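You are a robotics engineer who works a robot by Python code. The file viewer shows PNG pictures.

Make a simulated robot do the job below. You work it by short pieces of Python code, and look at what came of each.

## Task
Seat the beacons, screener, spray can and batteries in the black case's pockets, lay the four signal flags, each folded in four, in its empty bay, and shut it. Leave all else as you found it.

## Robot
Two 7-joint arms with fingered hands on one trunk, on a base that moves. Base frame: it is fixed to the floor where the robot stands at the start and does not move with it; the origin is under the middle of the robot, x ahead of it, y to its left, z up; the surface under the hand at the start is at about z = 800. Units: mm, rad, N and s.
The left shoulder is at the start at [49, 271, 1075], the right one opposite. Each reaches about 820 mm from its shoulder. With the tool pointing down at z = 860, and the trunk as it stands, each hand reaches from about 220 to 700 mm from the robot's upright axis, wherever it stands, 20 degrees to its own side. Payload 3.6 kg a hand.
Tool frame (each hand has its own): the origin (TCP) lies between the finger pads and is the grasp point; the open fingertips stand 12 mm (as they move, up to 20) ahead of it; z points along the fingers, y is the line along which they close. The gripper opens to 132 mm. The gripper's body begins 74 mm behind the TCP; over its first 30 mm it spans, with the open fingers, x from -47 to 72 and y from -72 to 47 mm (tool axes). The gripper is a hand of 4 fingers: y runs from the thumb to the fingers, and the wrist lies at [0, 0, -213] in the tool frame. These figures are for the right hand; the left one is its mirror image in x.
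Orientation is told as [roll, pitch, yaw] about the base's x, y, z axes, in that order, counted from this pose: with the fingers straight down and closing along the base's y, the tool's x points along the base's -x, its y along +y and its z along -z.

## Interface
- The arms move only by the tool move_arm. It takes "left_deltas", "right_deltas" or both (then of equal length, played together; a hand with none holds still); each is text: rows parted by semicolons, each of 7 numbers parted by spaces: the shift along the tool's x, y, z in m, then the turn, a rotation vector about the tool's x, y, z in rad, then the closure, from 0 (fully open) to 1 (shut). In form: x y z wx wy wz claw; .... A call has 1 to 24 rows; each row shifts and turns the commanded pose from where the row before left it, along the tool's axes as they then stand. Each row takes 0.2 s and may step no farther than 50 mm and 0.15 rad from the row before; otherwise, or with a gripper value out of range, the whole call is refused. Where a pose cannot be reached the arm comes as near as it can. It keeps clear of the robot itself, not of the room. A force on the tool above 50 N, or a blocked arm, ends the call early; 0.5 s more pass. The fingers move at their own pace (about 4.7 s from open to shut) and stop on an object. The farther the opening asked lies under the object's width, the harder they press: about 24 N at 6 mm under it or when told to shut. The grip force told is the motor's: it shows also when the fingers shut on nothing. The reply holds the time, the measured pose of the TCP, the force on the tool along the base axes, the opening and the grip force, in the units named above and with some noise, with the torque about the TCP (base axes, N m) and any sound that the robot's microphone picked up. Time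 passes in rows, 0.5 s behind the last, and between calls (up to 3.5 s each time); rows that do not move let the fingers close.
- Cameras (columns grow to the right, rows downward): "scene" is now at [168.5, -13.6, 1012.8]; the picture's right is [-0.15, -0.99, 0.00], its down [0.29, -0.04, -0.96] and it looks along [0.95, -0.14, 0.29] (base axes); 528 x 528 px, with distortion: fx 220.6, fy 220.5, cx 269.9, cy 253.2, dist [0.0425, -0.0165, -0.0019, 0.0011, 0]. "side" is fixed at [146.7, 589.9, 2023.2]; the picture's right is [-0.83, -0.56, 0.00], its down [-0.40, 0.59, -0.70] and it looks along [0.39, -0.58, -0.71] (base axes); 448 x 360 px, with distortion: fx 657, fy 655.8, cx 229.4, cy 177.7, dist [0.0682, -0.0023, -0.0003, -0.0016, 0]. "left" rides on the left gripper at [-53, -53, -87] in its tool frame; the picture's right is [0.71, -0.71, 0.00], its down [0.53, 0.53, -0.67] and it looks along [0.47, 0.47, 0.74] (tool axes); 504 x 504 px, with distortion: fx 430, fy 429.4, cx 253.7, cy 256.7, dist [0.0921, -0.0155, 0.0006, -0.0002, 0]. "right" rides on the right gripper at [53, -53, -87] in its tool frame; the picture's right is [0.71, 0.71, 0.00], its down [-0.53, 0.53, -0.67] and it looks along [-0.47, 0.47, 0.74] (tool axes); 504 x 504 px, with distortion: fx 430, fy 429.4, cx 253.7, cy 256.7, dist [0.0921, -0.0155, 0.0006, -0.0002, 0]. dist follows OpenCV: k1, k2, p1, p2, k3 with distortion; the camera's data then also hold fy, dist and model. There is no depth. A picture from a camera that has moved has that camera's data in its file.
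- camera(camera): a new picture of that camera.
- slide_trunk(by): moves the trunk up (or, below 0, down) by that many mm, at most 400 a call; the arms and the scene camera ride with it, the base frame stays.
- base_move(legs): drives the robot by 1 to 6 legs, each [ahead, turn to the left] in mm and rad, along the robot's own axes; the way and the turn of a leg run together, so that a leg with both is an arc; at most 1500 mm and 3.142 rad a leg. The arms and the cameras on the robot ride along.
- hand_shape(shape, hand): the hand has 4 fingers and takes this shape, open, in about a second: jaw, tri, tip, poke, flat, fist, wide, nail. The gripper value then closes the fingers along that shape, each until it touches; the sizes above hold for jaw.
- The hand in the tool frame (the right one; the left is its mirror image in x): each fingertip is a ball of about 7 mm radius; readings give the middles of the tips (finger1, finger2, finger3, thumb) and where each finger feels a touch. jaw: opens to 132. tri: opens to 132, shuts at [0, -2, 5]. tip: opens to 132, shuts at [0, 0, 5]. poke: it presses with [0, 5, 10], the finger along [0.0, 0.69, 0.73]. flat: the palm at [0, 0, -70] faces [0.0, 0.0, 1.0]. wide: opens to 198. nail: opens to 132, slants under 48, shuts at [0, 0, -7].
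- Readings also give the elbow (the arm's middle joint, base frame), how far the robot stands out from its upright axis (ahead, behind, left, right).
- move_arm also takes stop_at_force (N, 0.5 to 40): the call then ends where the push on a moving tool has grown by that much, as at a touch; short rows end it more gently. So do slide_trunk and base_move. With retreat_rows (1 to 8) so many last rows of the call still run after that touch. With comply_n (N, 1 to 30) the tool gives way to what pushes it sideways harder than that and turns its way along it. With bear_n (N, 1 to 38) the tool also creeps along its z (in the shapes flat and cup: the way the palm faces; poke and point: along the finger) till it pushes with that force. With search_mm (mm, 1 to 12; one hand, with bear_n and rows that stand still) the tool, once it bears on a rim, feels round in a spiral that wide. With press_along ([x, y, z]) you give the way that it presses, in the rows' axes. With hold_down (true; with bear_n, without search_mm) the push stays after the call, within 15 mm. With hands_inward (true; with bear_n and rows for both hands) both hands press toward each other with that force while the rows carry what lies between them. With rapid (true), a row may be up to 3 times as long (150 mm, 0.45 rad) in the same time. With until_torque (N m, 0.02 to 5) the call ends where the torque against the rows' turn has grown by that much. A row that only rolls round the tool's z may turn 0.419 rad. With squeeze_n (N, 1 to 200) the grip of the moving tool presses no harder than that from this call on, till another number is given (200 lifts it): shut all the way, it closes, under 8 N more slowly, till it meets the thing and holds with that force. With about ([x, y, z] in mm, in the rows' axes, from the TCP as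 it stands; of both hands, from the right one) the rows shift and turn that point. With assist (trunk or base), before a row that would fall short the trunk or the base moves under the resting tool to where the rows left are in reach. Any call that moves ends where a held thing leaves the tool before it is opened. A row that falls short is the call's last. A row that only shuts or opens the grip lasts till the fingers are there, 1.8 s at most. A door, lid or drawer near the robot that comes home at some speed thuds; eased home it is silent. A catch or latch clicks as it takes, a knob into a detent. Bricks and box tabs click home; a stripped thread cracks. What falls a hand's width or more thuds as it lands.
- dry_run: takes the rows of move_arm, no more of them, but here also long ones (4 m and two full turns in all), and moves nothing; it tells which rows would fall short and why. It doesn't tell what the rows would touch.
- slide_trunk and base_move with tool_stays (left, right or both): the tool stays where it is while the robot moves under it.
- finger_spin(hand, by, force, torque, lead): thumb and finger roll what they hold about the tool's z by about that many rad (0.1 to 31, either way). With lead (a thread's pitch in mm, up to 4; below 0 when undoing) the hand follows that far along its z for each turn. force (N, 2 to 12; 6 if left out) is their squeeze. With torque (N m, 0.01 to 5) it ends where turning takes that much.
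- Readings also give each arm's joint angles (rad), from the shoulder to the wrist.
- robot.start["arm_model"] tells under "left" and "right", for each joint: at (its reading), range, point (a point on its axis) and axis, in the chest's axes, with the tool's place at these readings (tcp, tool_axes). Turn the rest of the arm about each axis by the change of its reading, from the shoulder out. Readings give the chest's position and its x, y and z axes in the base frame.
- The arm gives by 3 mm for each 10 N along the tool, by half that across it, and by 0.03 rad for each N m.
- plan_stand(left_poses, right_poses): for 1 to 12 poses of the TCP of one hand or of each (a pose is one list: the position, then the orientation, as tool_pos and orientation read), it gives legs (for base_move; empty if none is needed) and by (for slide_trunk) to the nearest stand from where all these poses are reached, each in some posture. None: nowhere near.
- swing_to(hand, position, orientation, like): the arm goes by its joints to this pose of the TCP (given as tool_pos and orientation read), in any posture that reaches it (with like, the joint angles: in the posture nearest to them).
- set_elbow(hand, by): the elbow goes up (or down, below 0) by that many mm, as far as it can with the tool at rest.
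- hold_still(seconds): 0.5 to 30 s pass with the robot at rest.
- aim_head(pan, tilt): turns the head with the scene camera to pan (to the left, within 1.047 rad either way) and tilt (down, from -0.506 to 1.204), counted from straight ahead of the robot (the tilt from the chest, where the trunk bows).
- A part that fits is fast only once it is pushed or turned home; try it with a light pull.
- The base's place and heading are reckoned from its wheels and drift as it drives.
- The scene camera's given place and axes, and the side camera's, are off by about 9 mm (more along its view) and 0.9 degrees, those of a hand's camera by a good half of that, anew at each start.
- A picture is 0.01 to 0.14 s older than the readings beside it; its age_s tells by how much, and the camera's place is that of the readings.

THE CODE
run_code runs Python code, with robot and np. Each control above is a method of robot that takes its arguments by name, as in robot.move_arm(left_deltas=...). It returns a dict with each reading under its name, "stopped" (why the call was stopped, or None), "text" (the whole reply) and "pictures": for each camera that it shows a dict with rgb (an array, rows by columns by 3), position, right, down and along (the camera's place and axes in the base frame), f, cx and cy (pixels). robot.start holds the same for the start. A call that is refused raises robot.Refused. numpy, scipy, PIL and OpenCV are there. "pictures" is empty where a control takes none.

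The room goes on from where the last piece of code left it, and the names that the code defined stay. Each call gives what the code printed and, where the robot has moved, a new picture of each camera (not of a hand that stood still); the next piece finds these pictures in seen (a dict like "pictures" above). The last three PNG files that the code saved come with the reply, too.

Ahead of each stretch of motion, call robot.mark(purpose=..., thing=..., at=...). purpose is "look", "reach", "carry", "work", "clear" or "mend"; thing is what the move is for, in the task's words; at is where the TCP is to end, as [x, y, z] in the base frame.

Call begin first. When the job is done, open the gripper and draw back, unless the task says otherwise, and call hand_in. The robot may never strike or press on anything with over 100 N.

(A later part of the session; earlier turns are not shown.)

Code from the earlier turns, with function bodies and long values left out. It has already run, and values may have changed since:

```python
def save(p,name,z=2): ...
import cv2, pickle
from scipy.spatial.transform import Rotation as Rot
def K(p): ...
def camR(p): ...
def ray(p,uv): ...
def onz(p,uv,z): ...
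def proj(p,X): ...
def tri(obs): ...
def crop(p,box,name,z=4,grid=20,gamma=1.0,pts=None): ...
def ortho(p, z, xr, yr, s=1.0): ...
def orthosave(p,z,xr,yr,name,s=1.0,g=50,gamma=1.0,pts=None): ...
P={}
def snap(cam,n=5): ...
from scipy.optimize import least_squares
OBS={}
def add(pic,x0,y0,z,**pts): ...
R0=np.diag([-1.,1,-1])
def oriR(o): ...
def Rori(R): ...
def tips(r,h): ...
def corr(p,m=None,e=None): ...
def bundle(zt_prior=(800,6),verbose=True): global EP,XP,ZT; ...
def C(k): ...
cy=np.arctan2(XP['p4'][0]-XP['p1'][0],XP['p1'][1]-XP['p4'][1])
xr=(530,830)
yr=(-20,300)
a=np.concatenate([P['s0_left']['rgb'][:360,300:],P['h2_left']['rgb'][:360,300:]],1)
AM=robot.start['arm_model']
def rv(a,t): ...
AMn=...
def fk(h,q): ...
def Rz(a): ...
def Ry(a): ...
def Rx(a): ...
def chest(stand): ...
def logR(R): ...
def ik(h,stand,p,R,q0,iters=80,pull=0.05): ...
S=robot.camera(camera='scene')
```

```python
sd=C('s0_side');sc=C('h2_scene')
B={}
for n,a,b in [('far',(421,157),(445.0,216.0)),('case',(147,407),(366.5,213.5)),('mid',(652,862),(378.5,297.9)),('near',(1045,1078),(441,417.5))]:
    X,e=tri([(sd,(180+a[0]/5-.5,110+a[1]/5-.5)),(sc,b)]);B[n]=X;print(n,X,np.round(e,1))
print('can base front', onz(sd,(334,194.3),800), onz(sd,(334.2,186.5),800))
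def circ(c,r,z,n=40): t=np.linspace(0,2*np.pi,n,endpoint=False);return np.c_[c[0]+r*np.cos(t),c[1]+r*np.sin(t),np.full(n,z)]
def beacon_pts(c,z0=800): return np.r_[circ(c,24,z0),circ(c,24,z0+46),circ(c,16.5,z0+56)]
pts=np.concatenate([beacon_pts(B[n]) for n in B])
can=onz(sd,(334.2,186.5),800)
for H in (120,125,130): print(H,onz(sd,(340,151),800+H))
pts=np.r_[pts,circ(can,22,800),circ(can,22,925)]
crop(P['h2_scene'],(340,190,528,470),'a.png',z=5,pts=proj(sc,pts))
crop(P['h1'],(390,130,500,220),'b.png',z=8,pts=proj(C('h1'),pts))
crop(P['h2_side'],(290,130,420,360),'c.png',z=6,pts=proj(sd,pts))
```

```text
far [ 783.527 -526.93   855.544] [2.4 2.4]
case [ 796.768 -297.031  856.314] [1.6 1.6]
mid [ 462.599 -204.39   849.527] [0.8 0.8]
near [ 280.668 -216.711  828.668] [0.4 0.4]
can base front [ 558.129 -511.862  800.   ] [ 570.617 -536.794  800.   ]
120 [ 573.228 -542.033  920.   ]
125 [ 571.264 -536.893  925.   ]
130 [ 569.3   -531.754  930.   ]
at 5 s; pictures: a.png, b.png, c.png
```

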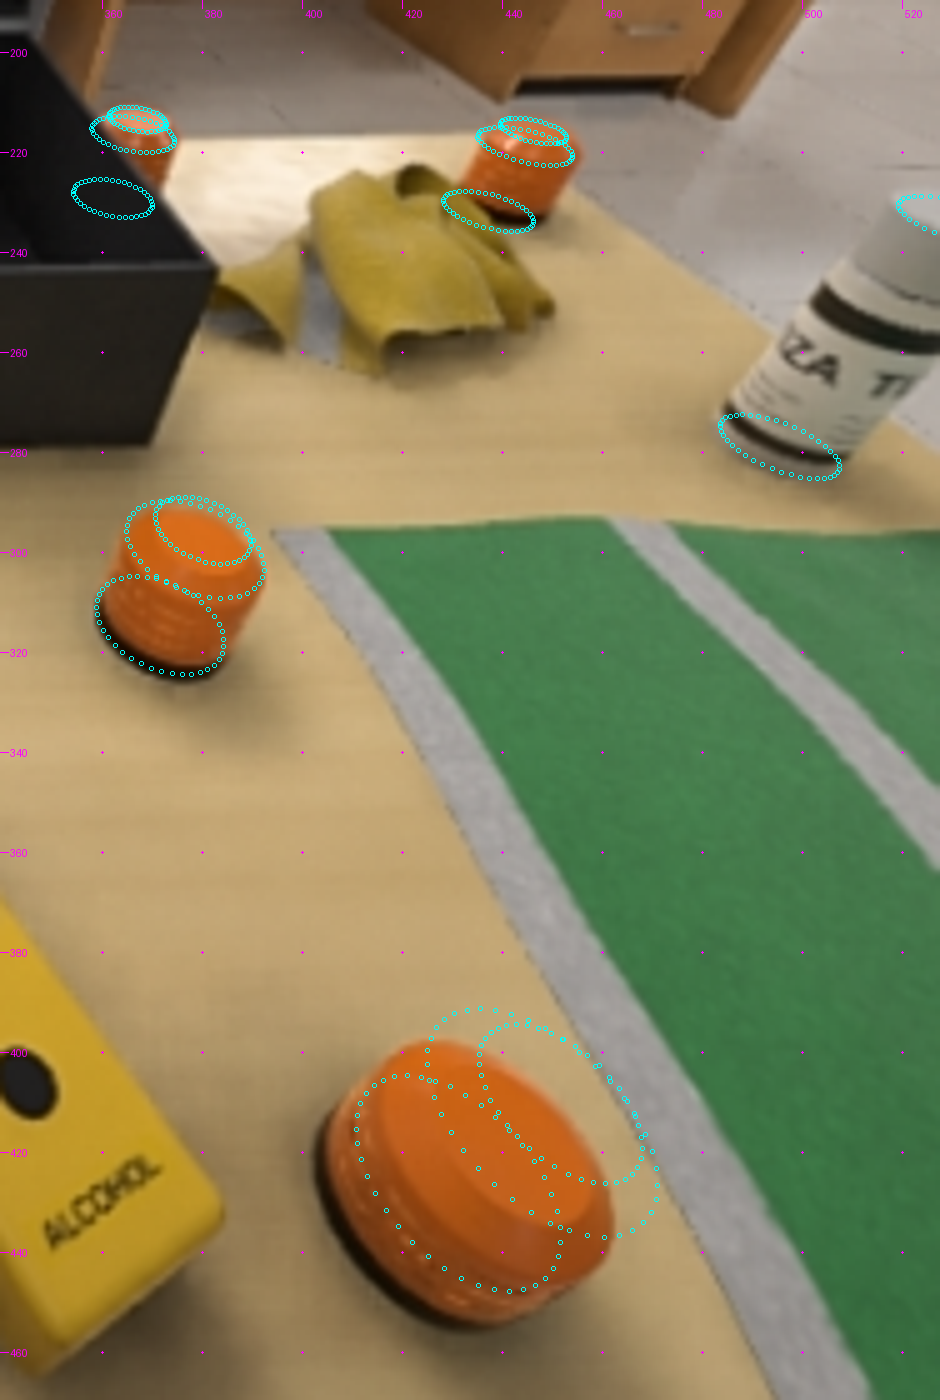

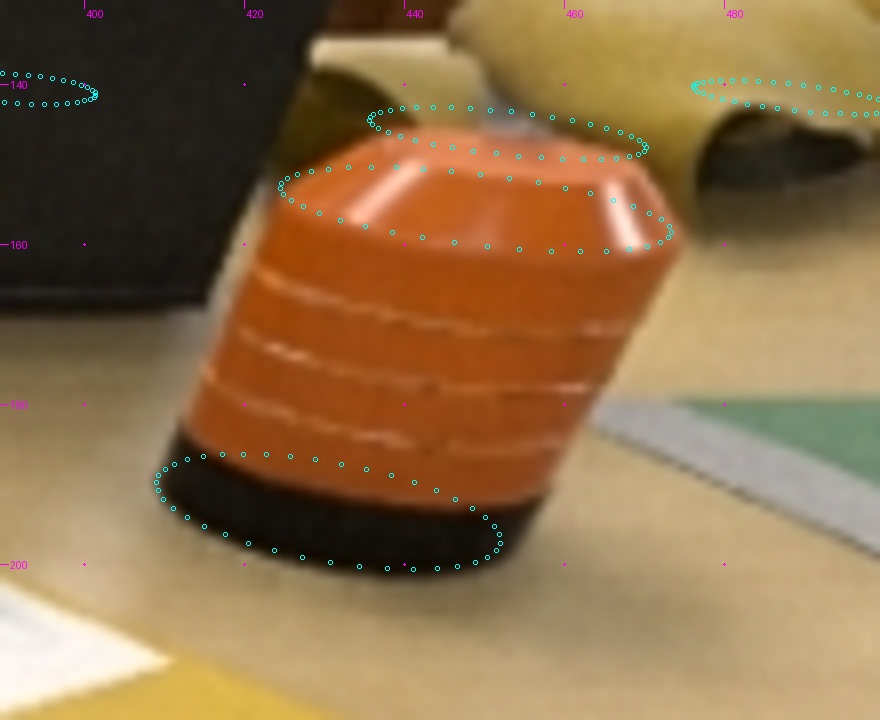

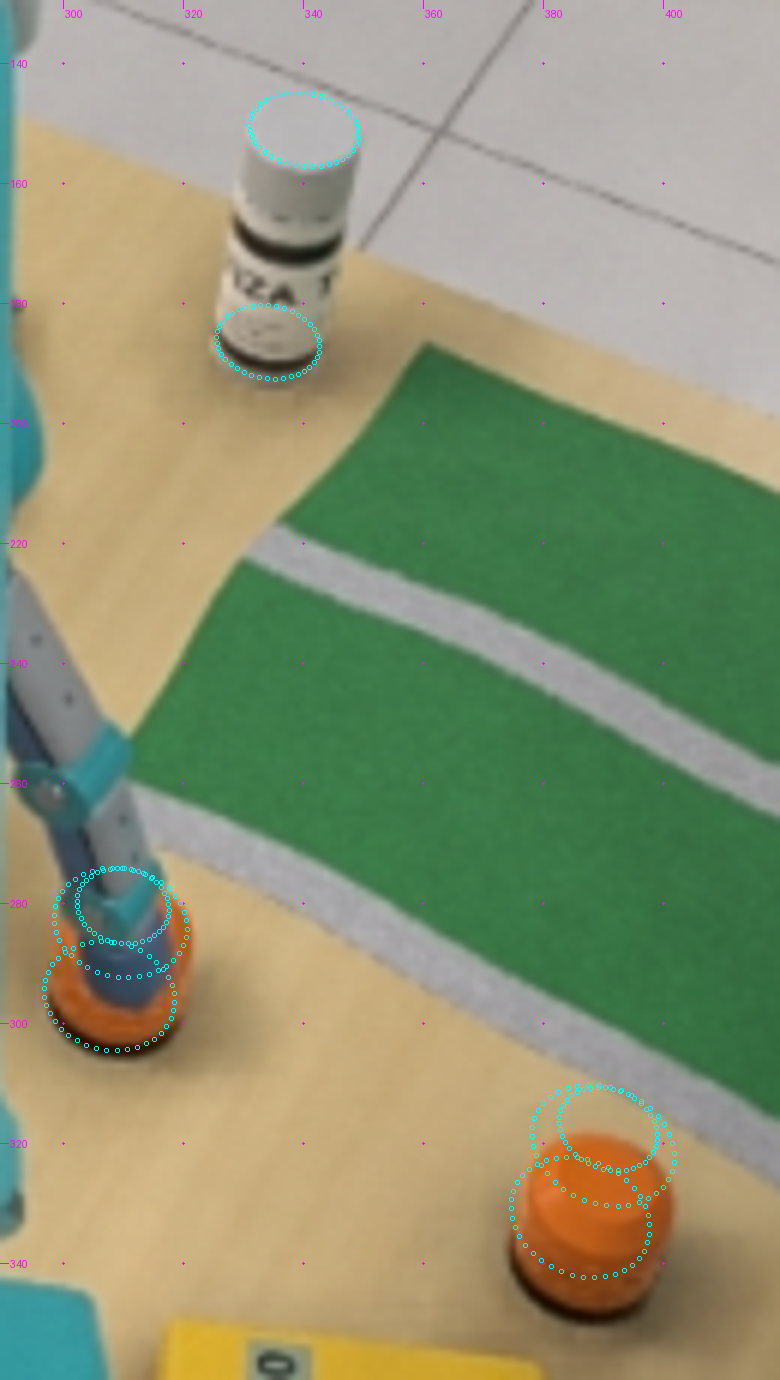

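```python
CY=0.049
def TR(yaw,tilt=0,tdir=0):
    # tool pointing down, turned by yaw; then leaned so that fingers point toward direction tdir by tilt
    return rv([np.sin(tdir),-np.cos(tdir),0],tilt)@Rz(yaw)@R0
B={'near':onz(sc,(441,417.5),854),'mid':onz(sc,(378.5,297.9),854),'case':np.array([799,-298,854.]),'far':np.array([790,-537,854.])}
print(B)
qL=np.array([2.269,1.096,-1.382,1.477,-0.846,2.009,-0.538]);qR=np.array([2.491,0.848,-1.543,1.318,-0.665,1.934,2.686])
def best(h,stand,p,R,seeds=None):
    out=None
    for s in (seeds or [[1.2,.8,-1,1.4,0,1,0],[.6,.5,0,1.6,0,.5,0],[1.5,1.3,-1.4,1.2,-1,1.3,0]]):
        q,e,a,pts=ik(h,stand,p,R,s,60)
        rng=AMn[h]['rng'];m=np.minimum(q-rng[:,0],rng[:,1]-q)[:6].min()
        sc_=(-(e>1.5)*e-(a>.01)*a*100+m)
        if out is None or sc_>out[0]: out=(sc_,q,e,a,pts)
    return out
T={'bat1':(437,74,840),'bat2':(278,41,840),'scr':(302,-84,836),'near':(273,-202,840),'mid':(461,-204,840),'p1':(737,241,885),'p2':(741,171,885),'g1':(668,45,885),'g2':(597,42,885),'s':(626,225,885),'case':(799,-298,840),'far':(790,-537,840),'p3':(744,102,885),'p4':(747,32,885)}
for stand in [(60,0,-.55,1240),(60,-60,-.8,1240),(65,-120,-1.1,1240),(70,-170,-1.5,1240),(75,-300,-1.3,1240)]:
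    c,Rc=chest(stand);sh=c+Rc@np.array([19,283,1])
    print(stand,sh.round(0),{k:int(np.linalg.norm(np.array(v)+[0,0,213]-sh)) for k,v in T.items()})
```

```text
{'near': array([ 273.178, -200.555,  854.   ]), 'mid': array([ 458.204, -200.478,  854.   ]), 'case': array([ 799., -298.,  854.]), 'far': array([ 790., -537.,  854.])}
(60, 0, -0.55, 1240) [ 229.  228. 1241.] {'bat1': 319, 'bat2': 269, 'scr': 373, 'near': 471, 'mid': 525, 'p1': 527, 'p2': 534, 'g1': 496, 'g2': 436, 's': 421, 'case': 798, 'far': 967, 'p3': 548, 'p4': 571}
(60, -60, -0.8, 1240) [ 280.  119. 1241.] {'bat1': 248, 'bat2': 203, 'scr': 280, 'near': 372, 'mid': 415, 'p1': 493, 'p2': 484, 'g1': 419, 'g2': 355, 's': 388, 'case': 691, 'far': 851, 'p3': 485, 'p4': 495}
(65, -120, -1.1, 1240) [ 328.  -14. 1241.] {'bat1': 233, 'bat2': 201, 'scr': 205, 'near': 271, 'mid': 298, 'p1': 502, 'p2': 473, 'g1': 372, 'g2': 309, 's': 407, 'case': 580, 'far': 722, 'p3': 454, 'p4': 444}
(70, -170, -1.5, 1240) [ 354. -175. 1241.] {'bat1': 322, 'bat2': 295, 'scr': 218, 'near': 206, 'mid': 217, 'p1': 582, 'p2': 538, 'g1': 408, 'g2': 355, 's': 504, 'case': 498, 'far': 597, 'p3': 499, 'p4': 466}
(75, -300, -1.3, 1240) [ 354. -248. 1241.] {'bat1': 381, 'bat2': 353, 'scr': 257, 'near': 209, 'mid': 220, 'p1': 637, 'p2': 587, 'g1': 452, 'g2': 404, 's': 564, 'case': 485, 'far': 555, 'p3': 543, 'p4': 503}
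at 5 s; pictures: none, as the robot has not moved
```

```python
s0=C('s0_scene')
def onplane(p,uv,n,d):
    r=ray(p,uv)[0];o=np.array(p['position']);n=np.array(n,float);return o+r*(d-o@n)/(r@n)
tcp=np.array(robot.start['right_tool_pos'])
for nm,uv in [('base',(945,88)),('r1',(880,138)),('r2',(852,192)),('tip',(835,266))]:
    print('f2',nm,(onplane(s0,(uv[0]/3-.5,uv[1]/3-.5),[1,0,0],tcp[0]-2)-tcp).round(0))
for nm,uv in [('base',(990,212)),('r1',(975,335)),('r2',(968,402)),('tip',(962,448))]:
    print('f3',nm,(onplane(s0,(uv[0]/3-.5,uv[1]/3-.5),[0,1,0],tcp[1])-tcp).round(0))
for nm,uv in [('base',(1110,140)),('r1',(1192,205)),('r2',(1232,262)),('tip',(1232,322))]:
    print('th',nm,(onplane(s0,(uv[0]/3-.5,uv[1]/3-.5),[1,0,0],tcp[0]-2)-tcp).round(0))
hl=C('h2_left')
print('room',onz(hl,[(0,222),(97,272),(178,315),(245,350),(265,348),(325,312),(395,267),(450,238)],0).round(0))
st=(0,0,-.85,1290)
for k,v in T.items():
    if k in('case','far'):continue
    row=[]
    sc_,q,e,a,pts=best('left',st,v,TR(0))
    print(k,round(sc_,2),q.round(2),'elbow',pts[3].round(0))
```

```text
f2 base [-2. 31. 85.]
f2 r1 [-2. 56. 52.]
f2 r2 [-2. 66. 24.]
f2 tip [-2. 72. -9.]
f3 base [29.  0. 76.]
f3 r1 [50.  0. 36.]
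f3 r2 [61.  0. 11.]
f3 tip [71.  0. -5.]
th base [ -2. -34.  75.]
th r1 [ -2. -64.  49.]
th r2 [ -2. -76.  23.]
th tip [ -2. -71.  -6.]
room [[  343.  1782.     0.]
 [ -114.  1759.     0.]
 [ -602.  1737.     0.]
 [-1089.  1707.    -0.]
 [-1160.  1608.     0.]
 [-1153.  1149.     0.]
 [-1124.   694.     0.]
 [-1139.   417.     0.]]
Traceback (most recent call last):
  File "code15", line 18, in <module>
    sc_,q,e,a,pts=best('left',st,v,TR(0))
                  ~~~~^^^^^^^^^^^^^^^^^^^
  File "code14", line 14, in best
    sc_=(-(e>1.5)*e-(a>.01)*a*100+m)
         ^^^^^^^^
TypeError: The numpy boolean negative, the `-` operator, is not supported, use the `~` operator or the logical_not function instead.
at 5 s; pictures: none, as the robot has not moved
```

```python
def best(h,stand,p,R,seeds=None):
    out=None
    for s in (seeds or [[1.2,.8,-1,1.4,0,1,0],[.6,.5,0,1.6,0,.5,0],[1.5,1.3,-1.4,1.2,-1,1.3,0]]):
        q,e,a,pts=ik(h,stand,p,R,s,60)
        rng=AMn[h]['rng'];m=np.minimum(q-rng[:,0],rng[:,1]-q)[:6].min()
        sc_=m-(e if e>1.5 else 0)-(a*100 if a>.01 else 0)
        if out is None or sc_>out[0]: out=(sc_,q,e,a,pts)
    return out
for k,v in T.items():
    if k in('case','far'):continue
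    sc_,q,e,a,pts=best('left',st,v,TR(-.85))
    print(k,round(sc_,2),q.round(2),'elbow',pts[3].round(0))
from scipy.spatial.transform import Slerp
ST={'r':robot.start}
def upd(r):
    if 'left_tool_pos' in r: ST['r']=r
    return r
upd(robot.hold_still(seconds=0.5))
def pose(h,r=None):
    r=r or ST['r']; return np.array(r[h+'_tool_pos'],float),oriR(r[h+'_orientation'])
GR={'left':0.,'right':0.}
def dense(p0,R0_,g0,wps):
    # wps: list of (pos,R or None,grip or None,blend radius)
    ps=[np.array(p0,float)];Rs=[R0_];gs=[g0];bl=[0]
    for w in wps:
        w=list(w)+[None]*(4-len(w))
        ps.append(ps[-1] if w[0] is None else np.array(w[0],float));Rs.append(Rs[-1] if w[1] is None else w[1]);gs.append(gs[-1] if w[2] is None else w[2]);bl.append(40 if w[3] is None else w[3])
    n=len(ps);L=[max(np.linalg.norm(ps[i+1]-ps[i]),300*np.linalg.norm(logR(Rs[i].T@Rs[i+1])),1e-3) for i in range(n-1)]
    def at(i,t): return ps[i]+(ps[i+1]-ps[i])*t, Rs[i]@Rot.from_rotvec(logR(Rs[i].T@Rs[i+1])*t).as_matrix(), gs[i]+(gs[i+1]-gs[i])*t
    b=[0]+[min(bl[i],.5*L[i-1],.5*L[i]) for i in range(1,n-1)]+[0]
    def mix(A,B_,t): return A[0]+(B_[0]-A[0])*t, A[1]@Rot.from_rotvec(logR(A[1].T@B_[1])*t).as_matrix(), A[2]+(B_[2]-A[2])*t
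    out=[at(0,0)]
    for i in range(n-1):
        t0,t1=b[i]/L[i],1-b[i+1]/L[i]
        for t in np.linspace(t0,t1,max(2,int((t1-t0)*L[i]/4)+2))[1:]: out.append(at(i,t))
        if i<n-2 and b[i+1]>0:
            A=at(i,t1);M=at(i,1);E=at(i+1,b[i+1]/L[i+1])
            for t in np.linspace(0,1,14)[1:]: out.append(mix(mix(A,M,t),mix(M,E,t),t))
    return out
def plan(h,wps,v=40,w=.135,n=None,start=None,ease=True):
    p0,R0_=start or pose(h);D=dense(p0,R0_,GR[h],wps)
    ds=np.array([max(np.linalg.norm(D[i+1][0]-D[i][0])/v,np.linalg.norm(logR(D[i][1].T@D[i+1][1]))/w,1e-6) for i in range(len(D)-1)])
    s=np.r_[0,np.cumsum(ds)]
    def prof(n):
        wt=np.ones(n)
        if ease and n>=4: wt[0]=.55;wt[-1]=.35;wt[-2]=.75
        return wt
    if n is None:
        n=1
        while prof(n).sum()<s[-1]: n+=1
    tt=np.cumsum(prof(n));tt*=s[-1]/tt[-1]
    out=[]
    for t in tt:
        i=min(np.searchsorted(s,t-1e-9)-1,len(D)-2);i=max(i,0);f=np.clip((t-s[i])/ds[i],0,1);A,B_=D[i],D[i+1]
        out.append((A[0]+(B_[0]-A[0])*f,A[1]@Rot.from_rotvec(logR(A[1].T@B_[1])*f).as_matrix(),A[2]+(B_[2]-A[2])*f))
    return out
def torows(start,seq):
    p,R=start;rows=[]
    for q,Q,g in seq:
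        rows.append(list(R.T@(q-p)/1000)+list(logR(R.T@Q))+[float(np.clip(g,0,1))]);p,R=q,Q
    return rows
def txt(rows): return '; '.join(' '.join('%.5f'%x for x in r) for r in rows)
def brief(r,hs=('left',)):
    if r.get('stopped'): print('STOPPED:',r['stopped'])
    for h in hs:
        print(h,'pos',r[h+'_tool_pos'],'ori',r[h+'_orientation'],'F',r[h+'_wrist_force'],'w',r[h+'_grip_width'],'gf',r[h+'_grasp_force'],'q',r[h+'_joint angles'])
    base={'stopped','text','clock','pictures','trunk travel left (down, up)','robot x, y, heading','stands out','chest position','chest axes','head pan, tilt'}|{a+'_'+b for a in('left','right') for b in('tool_pos','orientation','wrist_force','wrist_torque','grip_width','grasp_force','shape','fingertips','joint angles','elbow')}
    for k in r:
        if k not in base: print('  ',k,':',r[k])
    for l in r['text'].split('\n'):
        if l.split(':')[0] not in r: print('  >',l)
def run(seqs,quiet=False,**kw):
    rows={h:torows(pose(h),s) for h,s in seqs.items()};n=len(next(iter(rows.values())));k=int(np.ceil(n/24));m=int(np.ceil(n/k))
    for i in range(0,n,m):
        r=upd(robot.move_arm(**{h+'_deltas':txt(rows[h][i:i+m]) for h in rows},**kw))
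        for h in rows: GR[h]=rows[h][min(i+m,n)-1][6]
        if r['stopped']: break
    if not quiet or r['stopped']: brief(r,tuple(seqs))
    for h in seqs:
        e=np.linalg.norm(pose(h)[0]-seqs[h][-1][0])
        if e>3: print('  off target',h,(pose(h)[0]-seqs[h][-1][0]).round(1))
    return r
def go(h,wps,v=40,w=.135,n=None,ease=True,**kw): return run({h:plan(h,wps,v,w,n,ease=ease)},**kw)
def plan2(wl,wr,v=40,w=.135,ease=True):
    n=max(len(plan('left',wl,v,w,ease=ease)),len(plan('right',wr,v,w,ease=ease)))
    return {'left':plan('left',wl,v,w,n,ease=ease),'right':plan('right',wr,v,w,n,ease=ease)}
def dry(seqs):
    n=len(next(iter(seqs.values())));idx=np.unique(np.linspace(0,n-1,min(n,24)).round().astype(int))
    r=robot.dry_run(**{h+'_deltas':txt(torows(pose(h),[s[i] for i in idx])) for h,s in seqs.items()});print('dry:',r['text']);return r
def stand_now():
    r=ST['r'];x,y,th=r['robot x, y, heading'];return (x,y,th,r['chest position'][2])
def simq(h,seq,stand=None,q=None,show=True):
    stand=stand or stand_now();q=np.array(ST['r'][h+'_joint angles']) if q is None else q;worst=0;Q=[]
    for p,R,g in seq:
        q,e,a,pts=ik(h,stand,p,R,q,16,0.03);worst=max(worst,e,a*300);Q.append(q)
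    Q=np.array(Q)
    if show: print('sim',h,'worst',round(worst,1),'q_end',q.round(2),'min',Q.min(0).round(2),'max',Q.max(0).round(2),'elbow',pts[3].round(0))
    return q
```

```text
bat1 0.34 [ 0.1   1.27 -0.86  2.18 -2.31  1.19 -0.64] elbow [ 471.  332. 1179.]
bat2 0.12 [ 0.61  0.98 -1.67  2.4  -2.65  1.36  0.15] elbow [ 502.  203. 1139.]
scr 0.43 [ 0.98  0.75 -1.73  2.09 -2.29  1.2   0.15] elbow [ 510.   75. 1172.]
near 0.8 [ 1.2   0.43 -1.76  1.72 -2.01  1.11  0.1 ] elbow [ 462.  -33. 1193.]
mid 0.96 [ 1.12  0.7  -1.61  1.43 -1.81  1.05 -0.54] elbow [ 510.   39. 1203.]
p1 1.03 [ 0.55  1.51 -1.31  1.07 -1.13  0.89 -2.04] elbow [ 512.  302. 1269.]
p2 1.05 [ 0.69  1.43 -1.35  1.08 -1.25  0.94 -1.87] elbow [ 524.  273. 1261.]
g1 1.06 [ 0.86  1.36 -1.43  1.44 -1.53  0.94 -1.32] elbow [ 536.  240. 1266.]
g2 0.77 [ 0.51  1.37 -1.    1.74 -1.82  1.09 -1.06] elbow [ 516.  283. 1236.]
s 0.85 [-0.08  1.65 -0.68  1.66 -1.54  0.8  -1.54] elbow [ 471.  366. 1297.]
p3 1.01 [ 0.81  1.31 -1.37  1.04 -1.33  1.   -1.74] elbow [ 535.  234. 1249.]
p4 0.89 [ 0.92  1.16 -1.4   0.92 -1.37  1.06 -1.68] elbow [ 541.  183. 1234.]
at 6 s; pictures: scene, side
```

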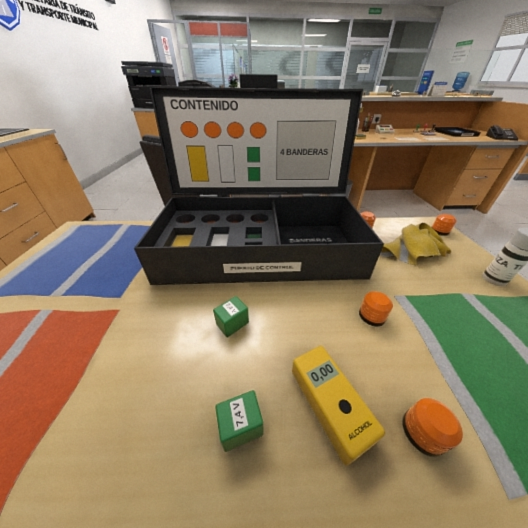

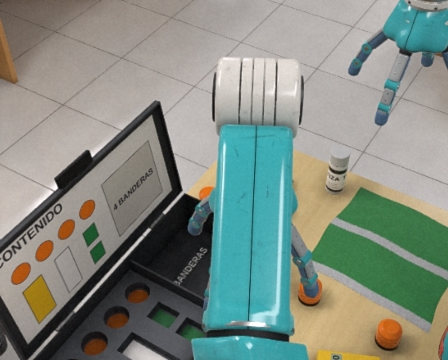

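```python
robot.mark(purpose='reach',thing='beacon',at=[403,-133,1457])
r=upd(robot.base_move(legs=[[0,-0.85]]));brief(r);print(r['robot x, y, heading'],r['stands out'])
r=upd(robot.aim_head(pan=0.85,tilt=0.75));print(r['head pan, tilt'],r['chest position'])
for k in ['scene','side','left']: P['t1_'+k]=snap(k,5)
print(P['t1_scene']['position'])
names=[n for n in XP]
crop(P['t1_scene'],(0,0,528,528),'a.png',z=3,gamma=0.7,pts=proj(corr(P['t1_scene']),np.array([XP[n] for n in names])))
crop(P['t1_side'],(0,0,448,360),'b.png',z=3,gamma=0.7)
```

```text
left pos [427.2, -117.5, 1458.5] ori [0.002, 0.0, -0.859] F [-0.2, 0.1, -0.2] w 131.9 gf 0.1 q [2.271, 1.091, -1.381, 1.47, -0.846, 2.012, -0.538]
[28.2, 21.4, -0.858] [440.0, 260.0, 490.0, 410.0]
[0.846, 0.75] [27.6, 19.6, 1289.5]
[ 168.1  -38.  1162.4]
at 11 s; pictures: scene, right, left, side, a.png, b.png
```

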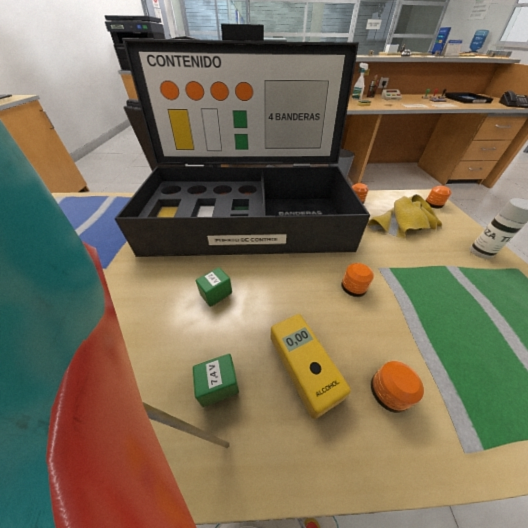

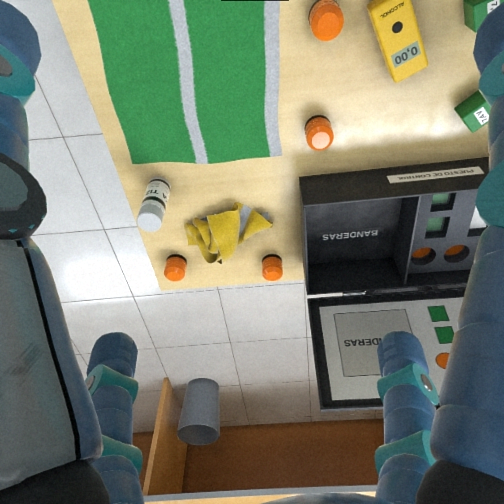

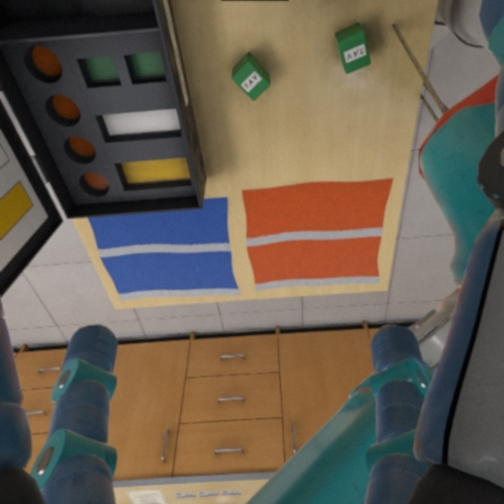

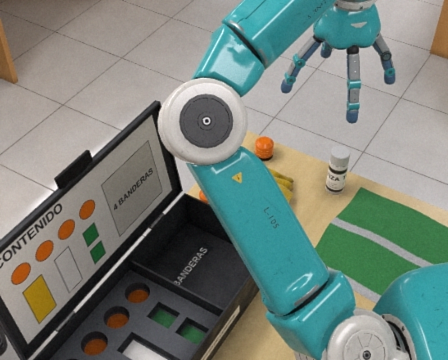

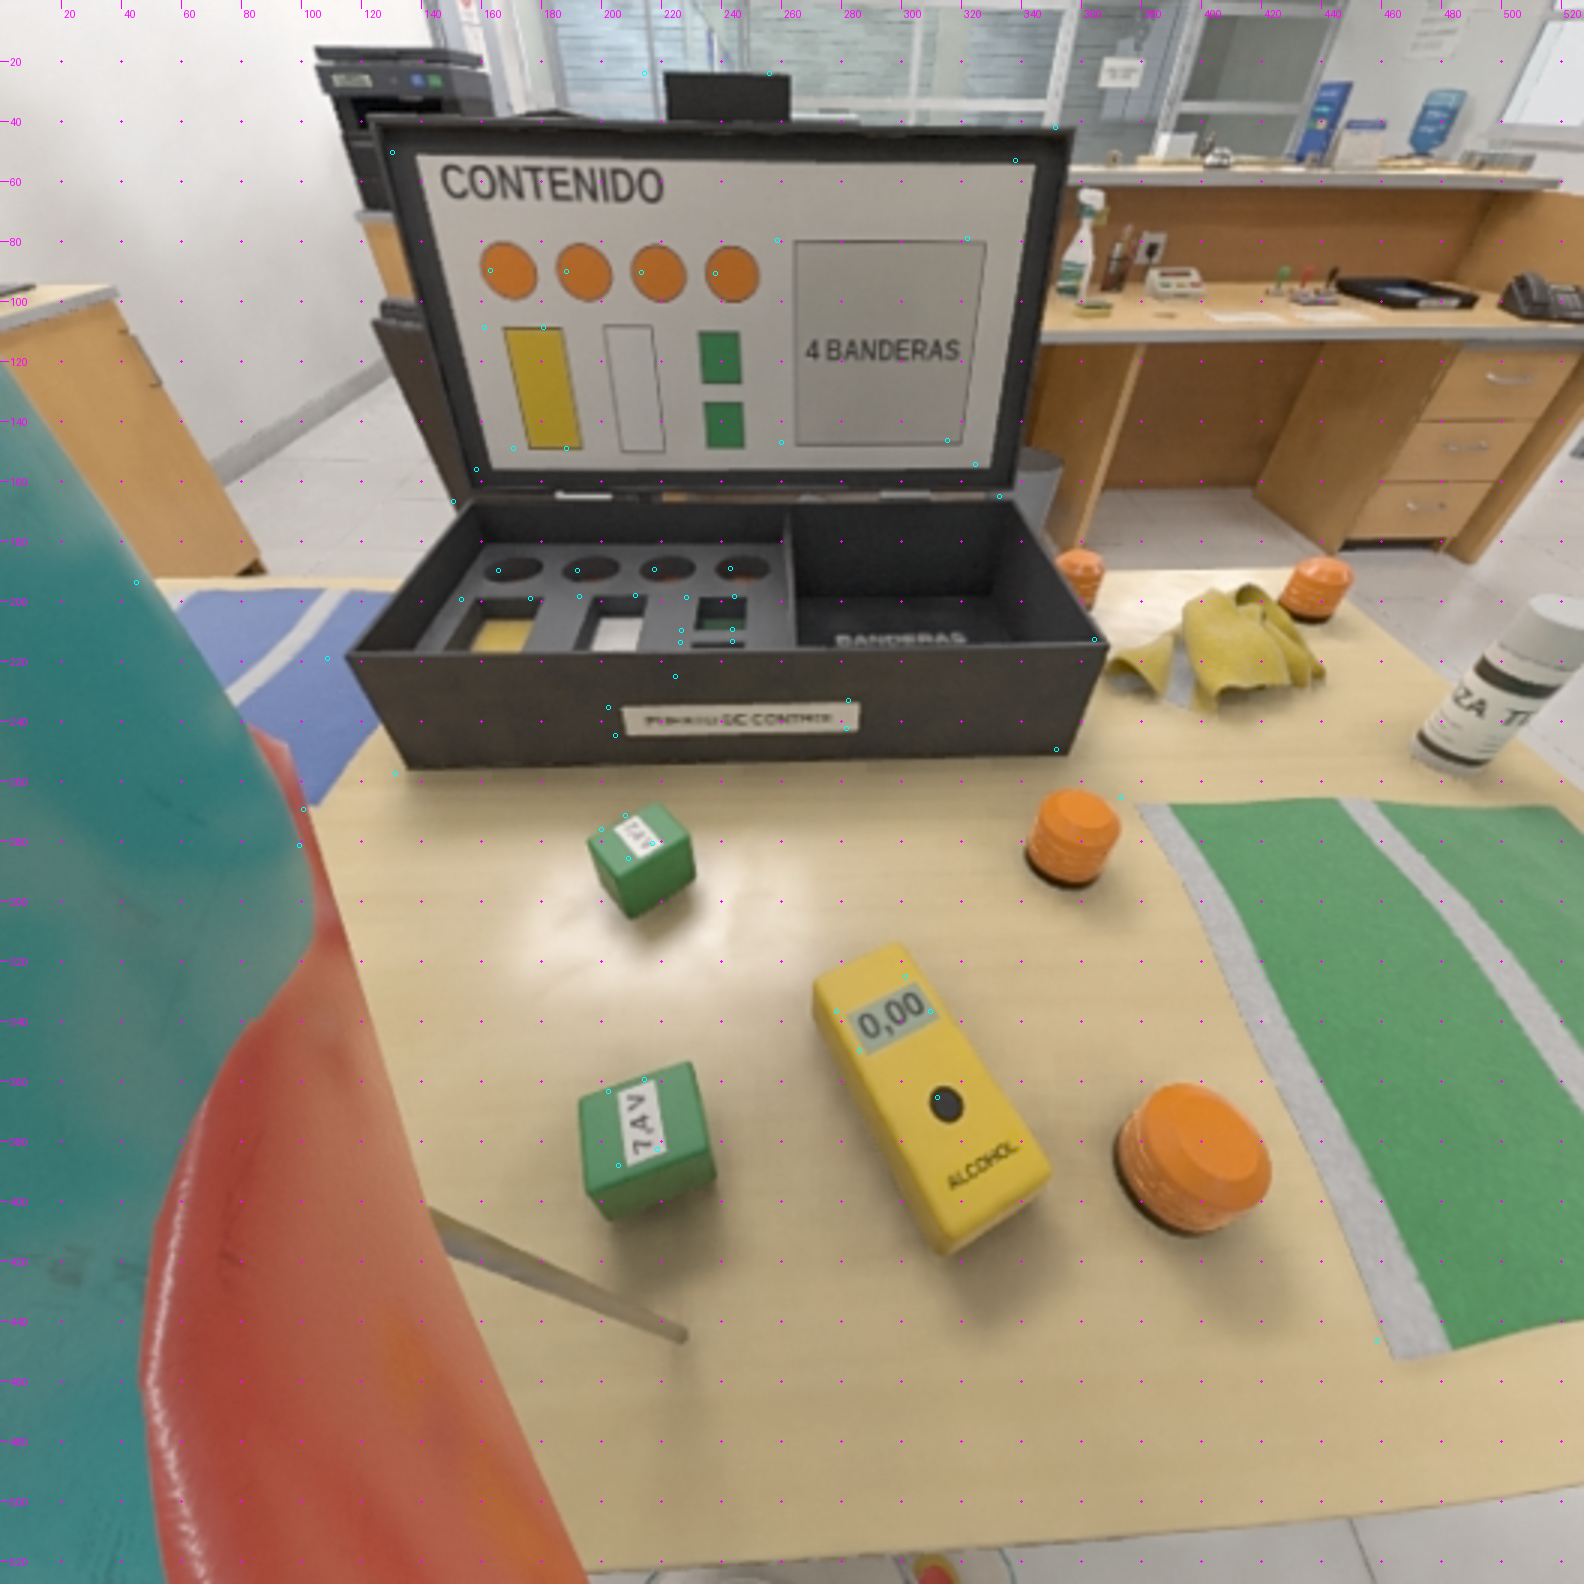

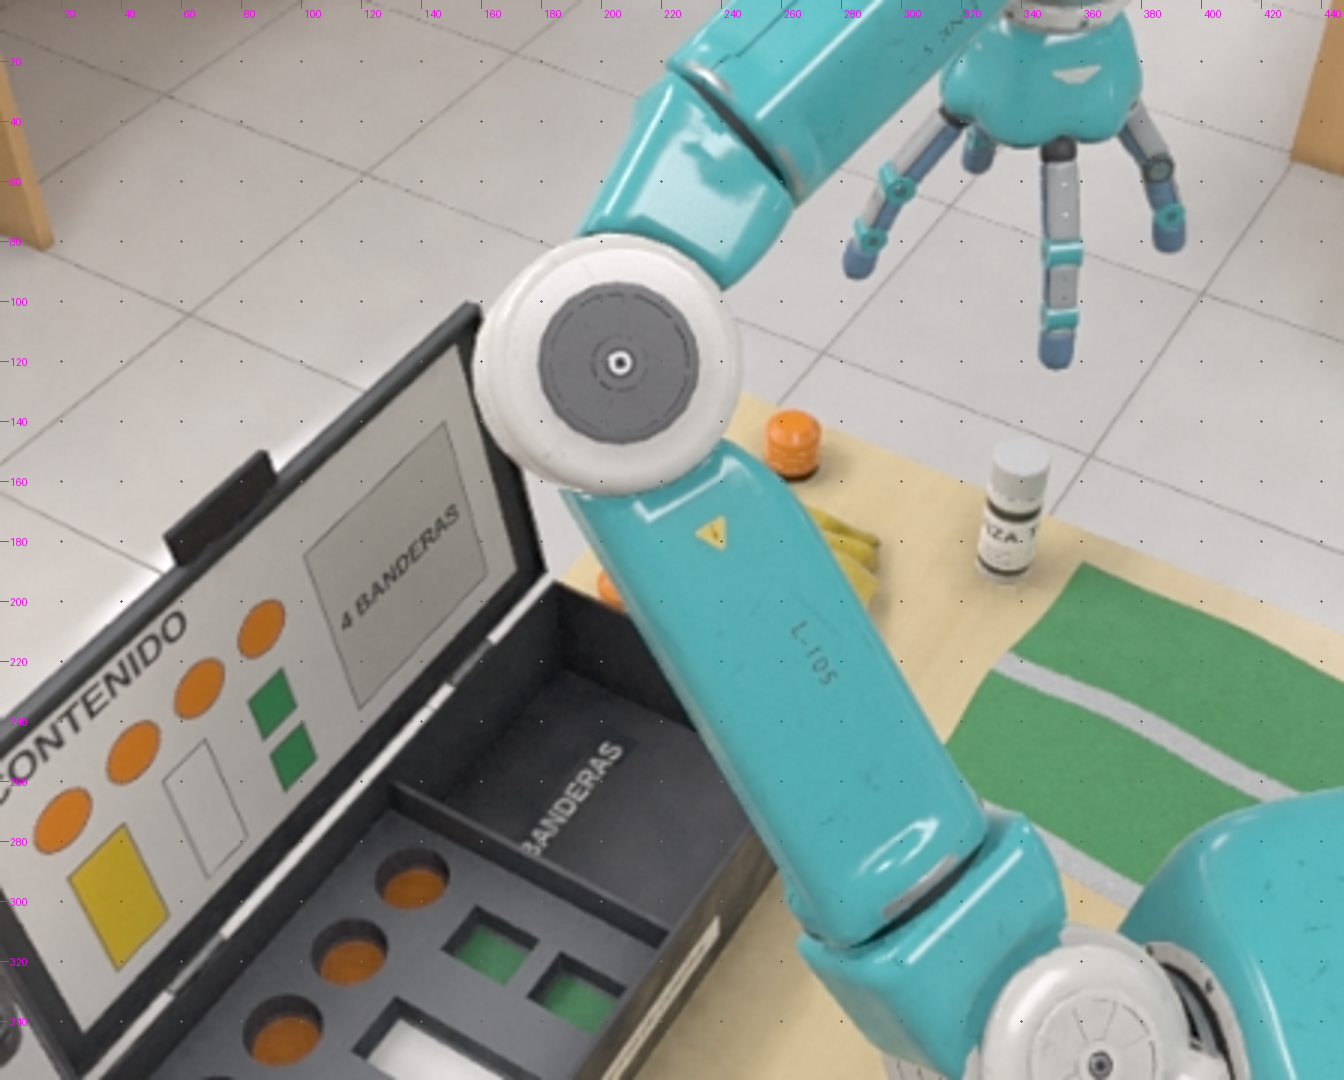

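```python
P['t1_right']=snap('right',5)
ex=np.array([np.cos(CY),np.sin(CY),0]);ey=np.array([-np.sin(CY),np.cos(CY),0]);ez=np.array([0,0,1.])
lidn=np.cross(XP['cTL']-XP['cBL'],XP['cBR']-XP['cBL']);lidn/=np.linalg.norm(lidn)
LM={}
for n in XP:
    if n in('cTL','cTR','cBL','cBR','c1','c2','c3','c4','yTL','yTR','yBL','yBR','bTL','bTR','bBL','bBR'): LM[n]=lidn
    elif n in('LTL','LTR','LBL','LBR'): LM[n]=ex
    elif n in('p1','p2','p3','p4','g1FR','g1FL','g1NL','g1NR','g2FR','g2FL','wFR','wFL','sFR','sFL'): LM[n]=ez
    elif n in('b1a','b1b','b1c','b1d','b2FL','b2FR','b2NR','b2NL','dFL','dFR','dNR','dNL','btn','grFL','redFR','bluNR','tFL','bluNL','redFL','redNR','tNL','redNL','grNL'): LM[n]=ez
def gray(p):
    if '_g' not in p: p['_g']=np.sqrt(p['rgb'].astype(np.float32)/255)
    return p['_g']
REFS=['h2_scene','s0_right','h2_right','s0_side','h1','s0_left','h2_left','s0_scene']
def match(q,n,search,hw=None,thr=.85):
    X=XP[n];nn=LM[n];uv=proj(q,X);H,W=q['rgb'].shape[:2]
    if hw is None:
        mm=q['f']/np.linalg.norm(X-q['position']); hw=int(np.clip((30 if n[0] in 'pc' and len(n)==2 else 12)*mm,6,40))
    u0,v0=int(round(uv[0])),int(round(uv[1]))
    if u0-hw-search<0 or v0-hw-search<0 or u0+hw+search>=W or v0+hw+search>=H: return None
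    g=np.stack(np.meshgrid(np.arange(-hw,hw+1)+u0,np.arange(-hw,hw+1)+v0),-1).reshape(-1,2)
    d=ray(q,g);o=q['position'];Y=o+d*(((X-o)@nn)/(d@nn))[:,None];bst=None
    for k in REFS:
        if k not in OBS[n]: continue
        rq=C(k);m=(proj(rq,Y)+np.array(OBS[n][k])-proj(rq,X)).reshape(2*hw+1,2*hw+1,2).astype(np.float32)
        t=cv2.remap(gray(P[k]),m[...,0],m[...,1],cv2.INTER_CUBIC)
        s=cv2.matchTemplate(np.ascontiguousarray(gray(q)[v0-hw-search:v0+hw+search+1,u0-hw-search:u0+hw+search+1]),t,cv2.TM_CCOEFF_NORMED)
        j,i=np.unravel_index(s.argmax(),s.shape)
        if min(i,j)==0 or max(i,j)==2*search or s[j,i]<thr: continue
        dx=.5*(s[j,i-1]-s[j,i+1])/(s[j,i-1]-2*s[j,i]+s[j,i+1]);dy=.5*(s[j-1,i]-s[j+1,i])/(s[j-1,i]-2*s[j,i]+s[j+1,i])
        if bst is None or s[j,i]>bst[1]: bst=(uv+np.array([i-search+dx,j-search+dy]),s[j,i])
    return bst
def drifted(q,D):
    # D=(dx,dy,dth): world = Rz(dth)@told + (dx,dy)
    q=dict(q);R=Rz(D[2]);q['position']=R@q['position']+[D[0],D[1],0]
    for k in('right','down','along'): q[k]=R@q[k]
    return q
DR=np.zeros(3);GONE=set()
def track(p,D,search=12,thr=.85,q=None):
    q=q or drifted(corr(p),D);out={}
    for n in LM:
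        if n in GONE: continue
        m=match(q,n,search,thr=thr)
        if m is not None: out[n]=m[0]
    return out
def localise(keys,search=12,sig=(30,30,.05)):
    global DR
    D=DR.copy()
    for s_ in (search,4):
        tr={k:track(P[k],D,s_) for k in keys}
        def res(D):
            return np.concatenate([(proj(drifted(corr(P[k]),D),np.array([XP[n] for n in tr[k]]))-np.array(list(tr[k].values()))).ravel() for k in keys if tr[k]]+[(D-DR)/np.array(sig)])
        D=least_squares(res,D,loss='cauchy',f_scale=2 if s_>4 else 1,x_scale=[1,1,.002]).x
    for k in keys:
        if tr[k]:
            e=proj(drifted(corr(P[k]),D),np.array([XP[n] for n in tr[k]]))-np.array(list(tr[k].values()));print(k,len(e),'med err',np.median(np.abs(e),0).round(2),'mean',np.median(e,0).round(2))
    DR=D;print('drift',D[:2].round(1),round(D[2],4));return tr
tr=localise(['t1_scene','t1_right','t1_left'],14)
def W(k): return drifted(corr(P[k]),DR) if isinstance(k,str) else drifted(corr(k),DR)
print(tri([(W('t1_scene'),(228,445)),(W('t1_left'),(393.5,24.5))]))
allX=np.array([XP[n] for n in XP])
crop(P['t1_left'],(0,0,504,330),'a.png',z=3,gamma=0.7,pts=proj(W('t1_left'),allX))
crop(P['t1_right'],(60,0,504,420),'b.png',z=3,gamma=0.7,pts=proj(W('t1_right'),allX))
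```

```text
t1_scene 50 med err [0.19 0.18] mean [ 0.09 -0.02]
t1_right 23 med err [0.62 0.21] mean [-0.61  0.2 ]
t1_left 33 med err [0.72 1.6 ] mean [0.22 1.6 ]
drift [ 1.4 -0.9] 0.0178
(array([214.748,  20.119, 794.101]), [np.float64(1.0245115689291413), np.float64(1.024511568929141)])
at 11 s; pictures: a.png, b.png
```

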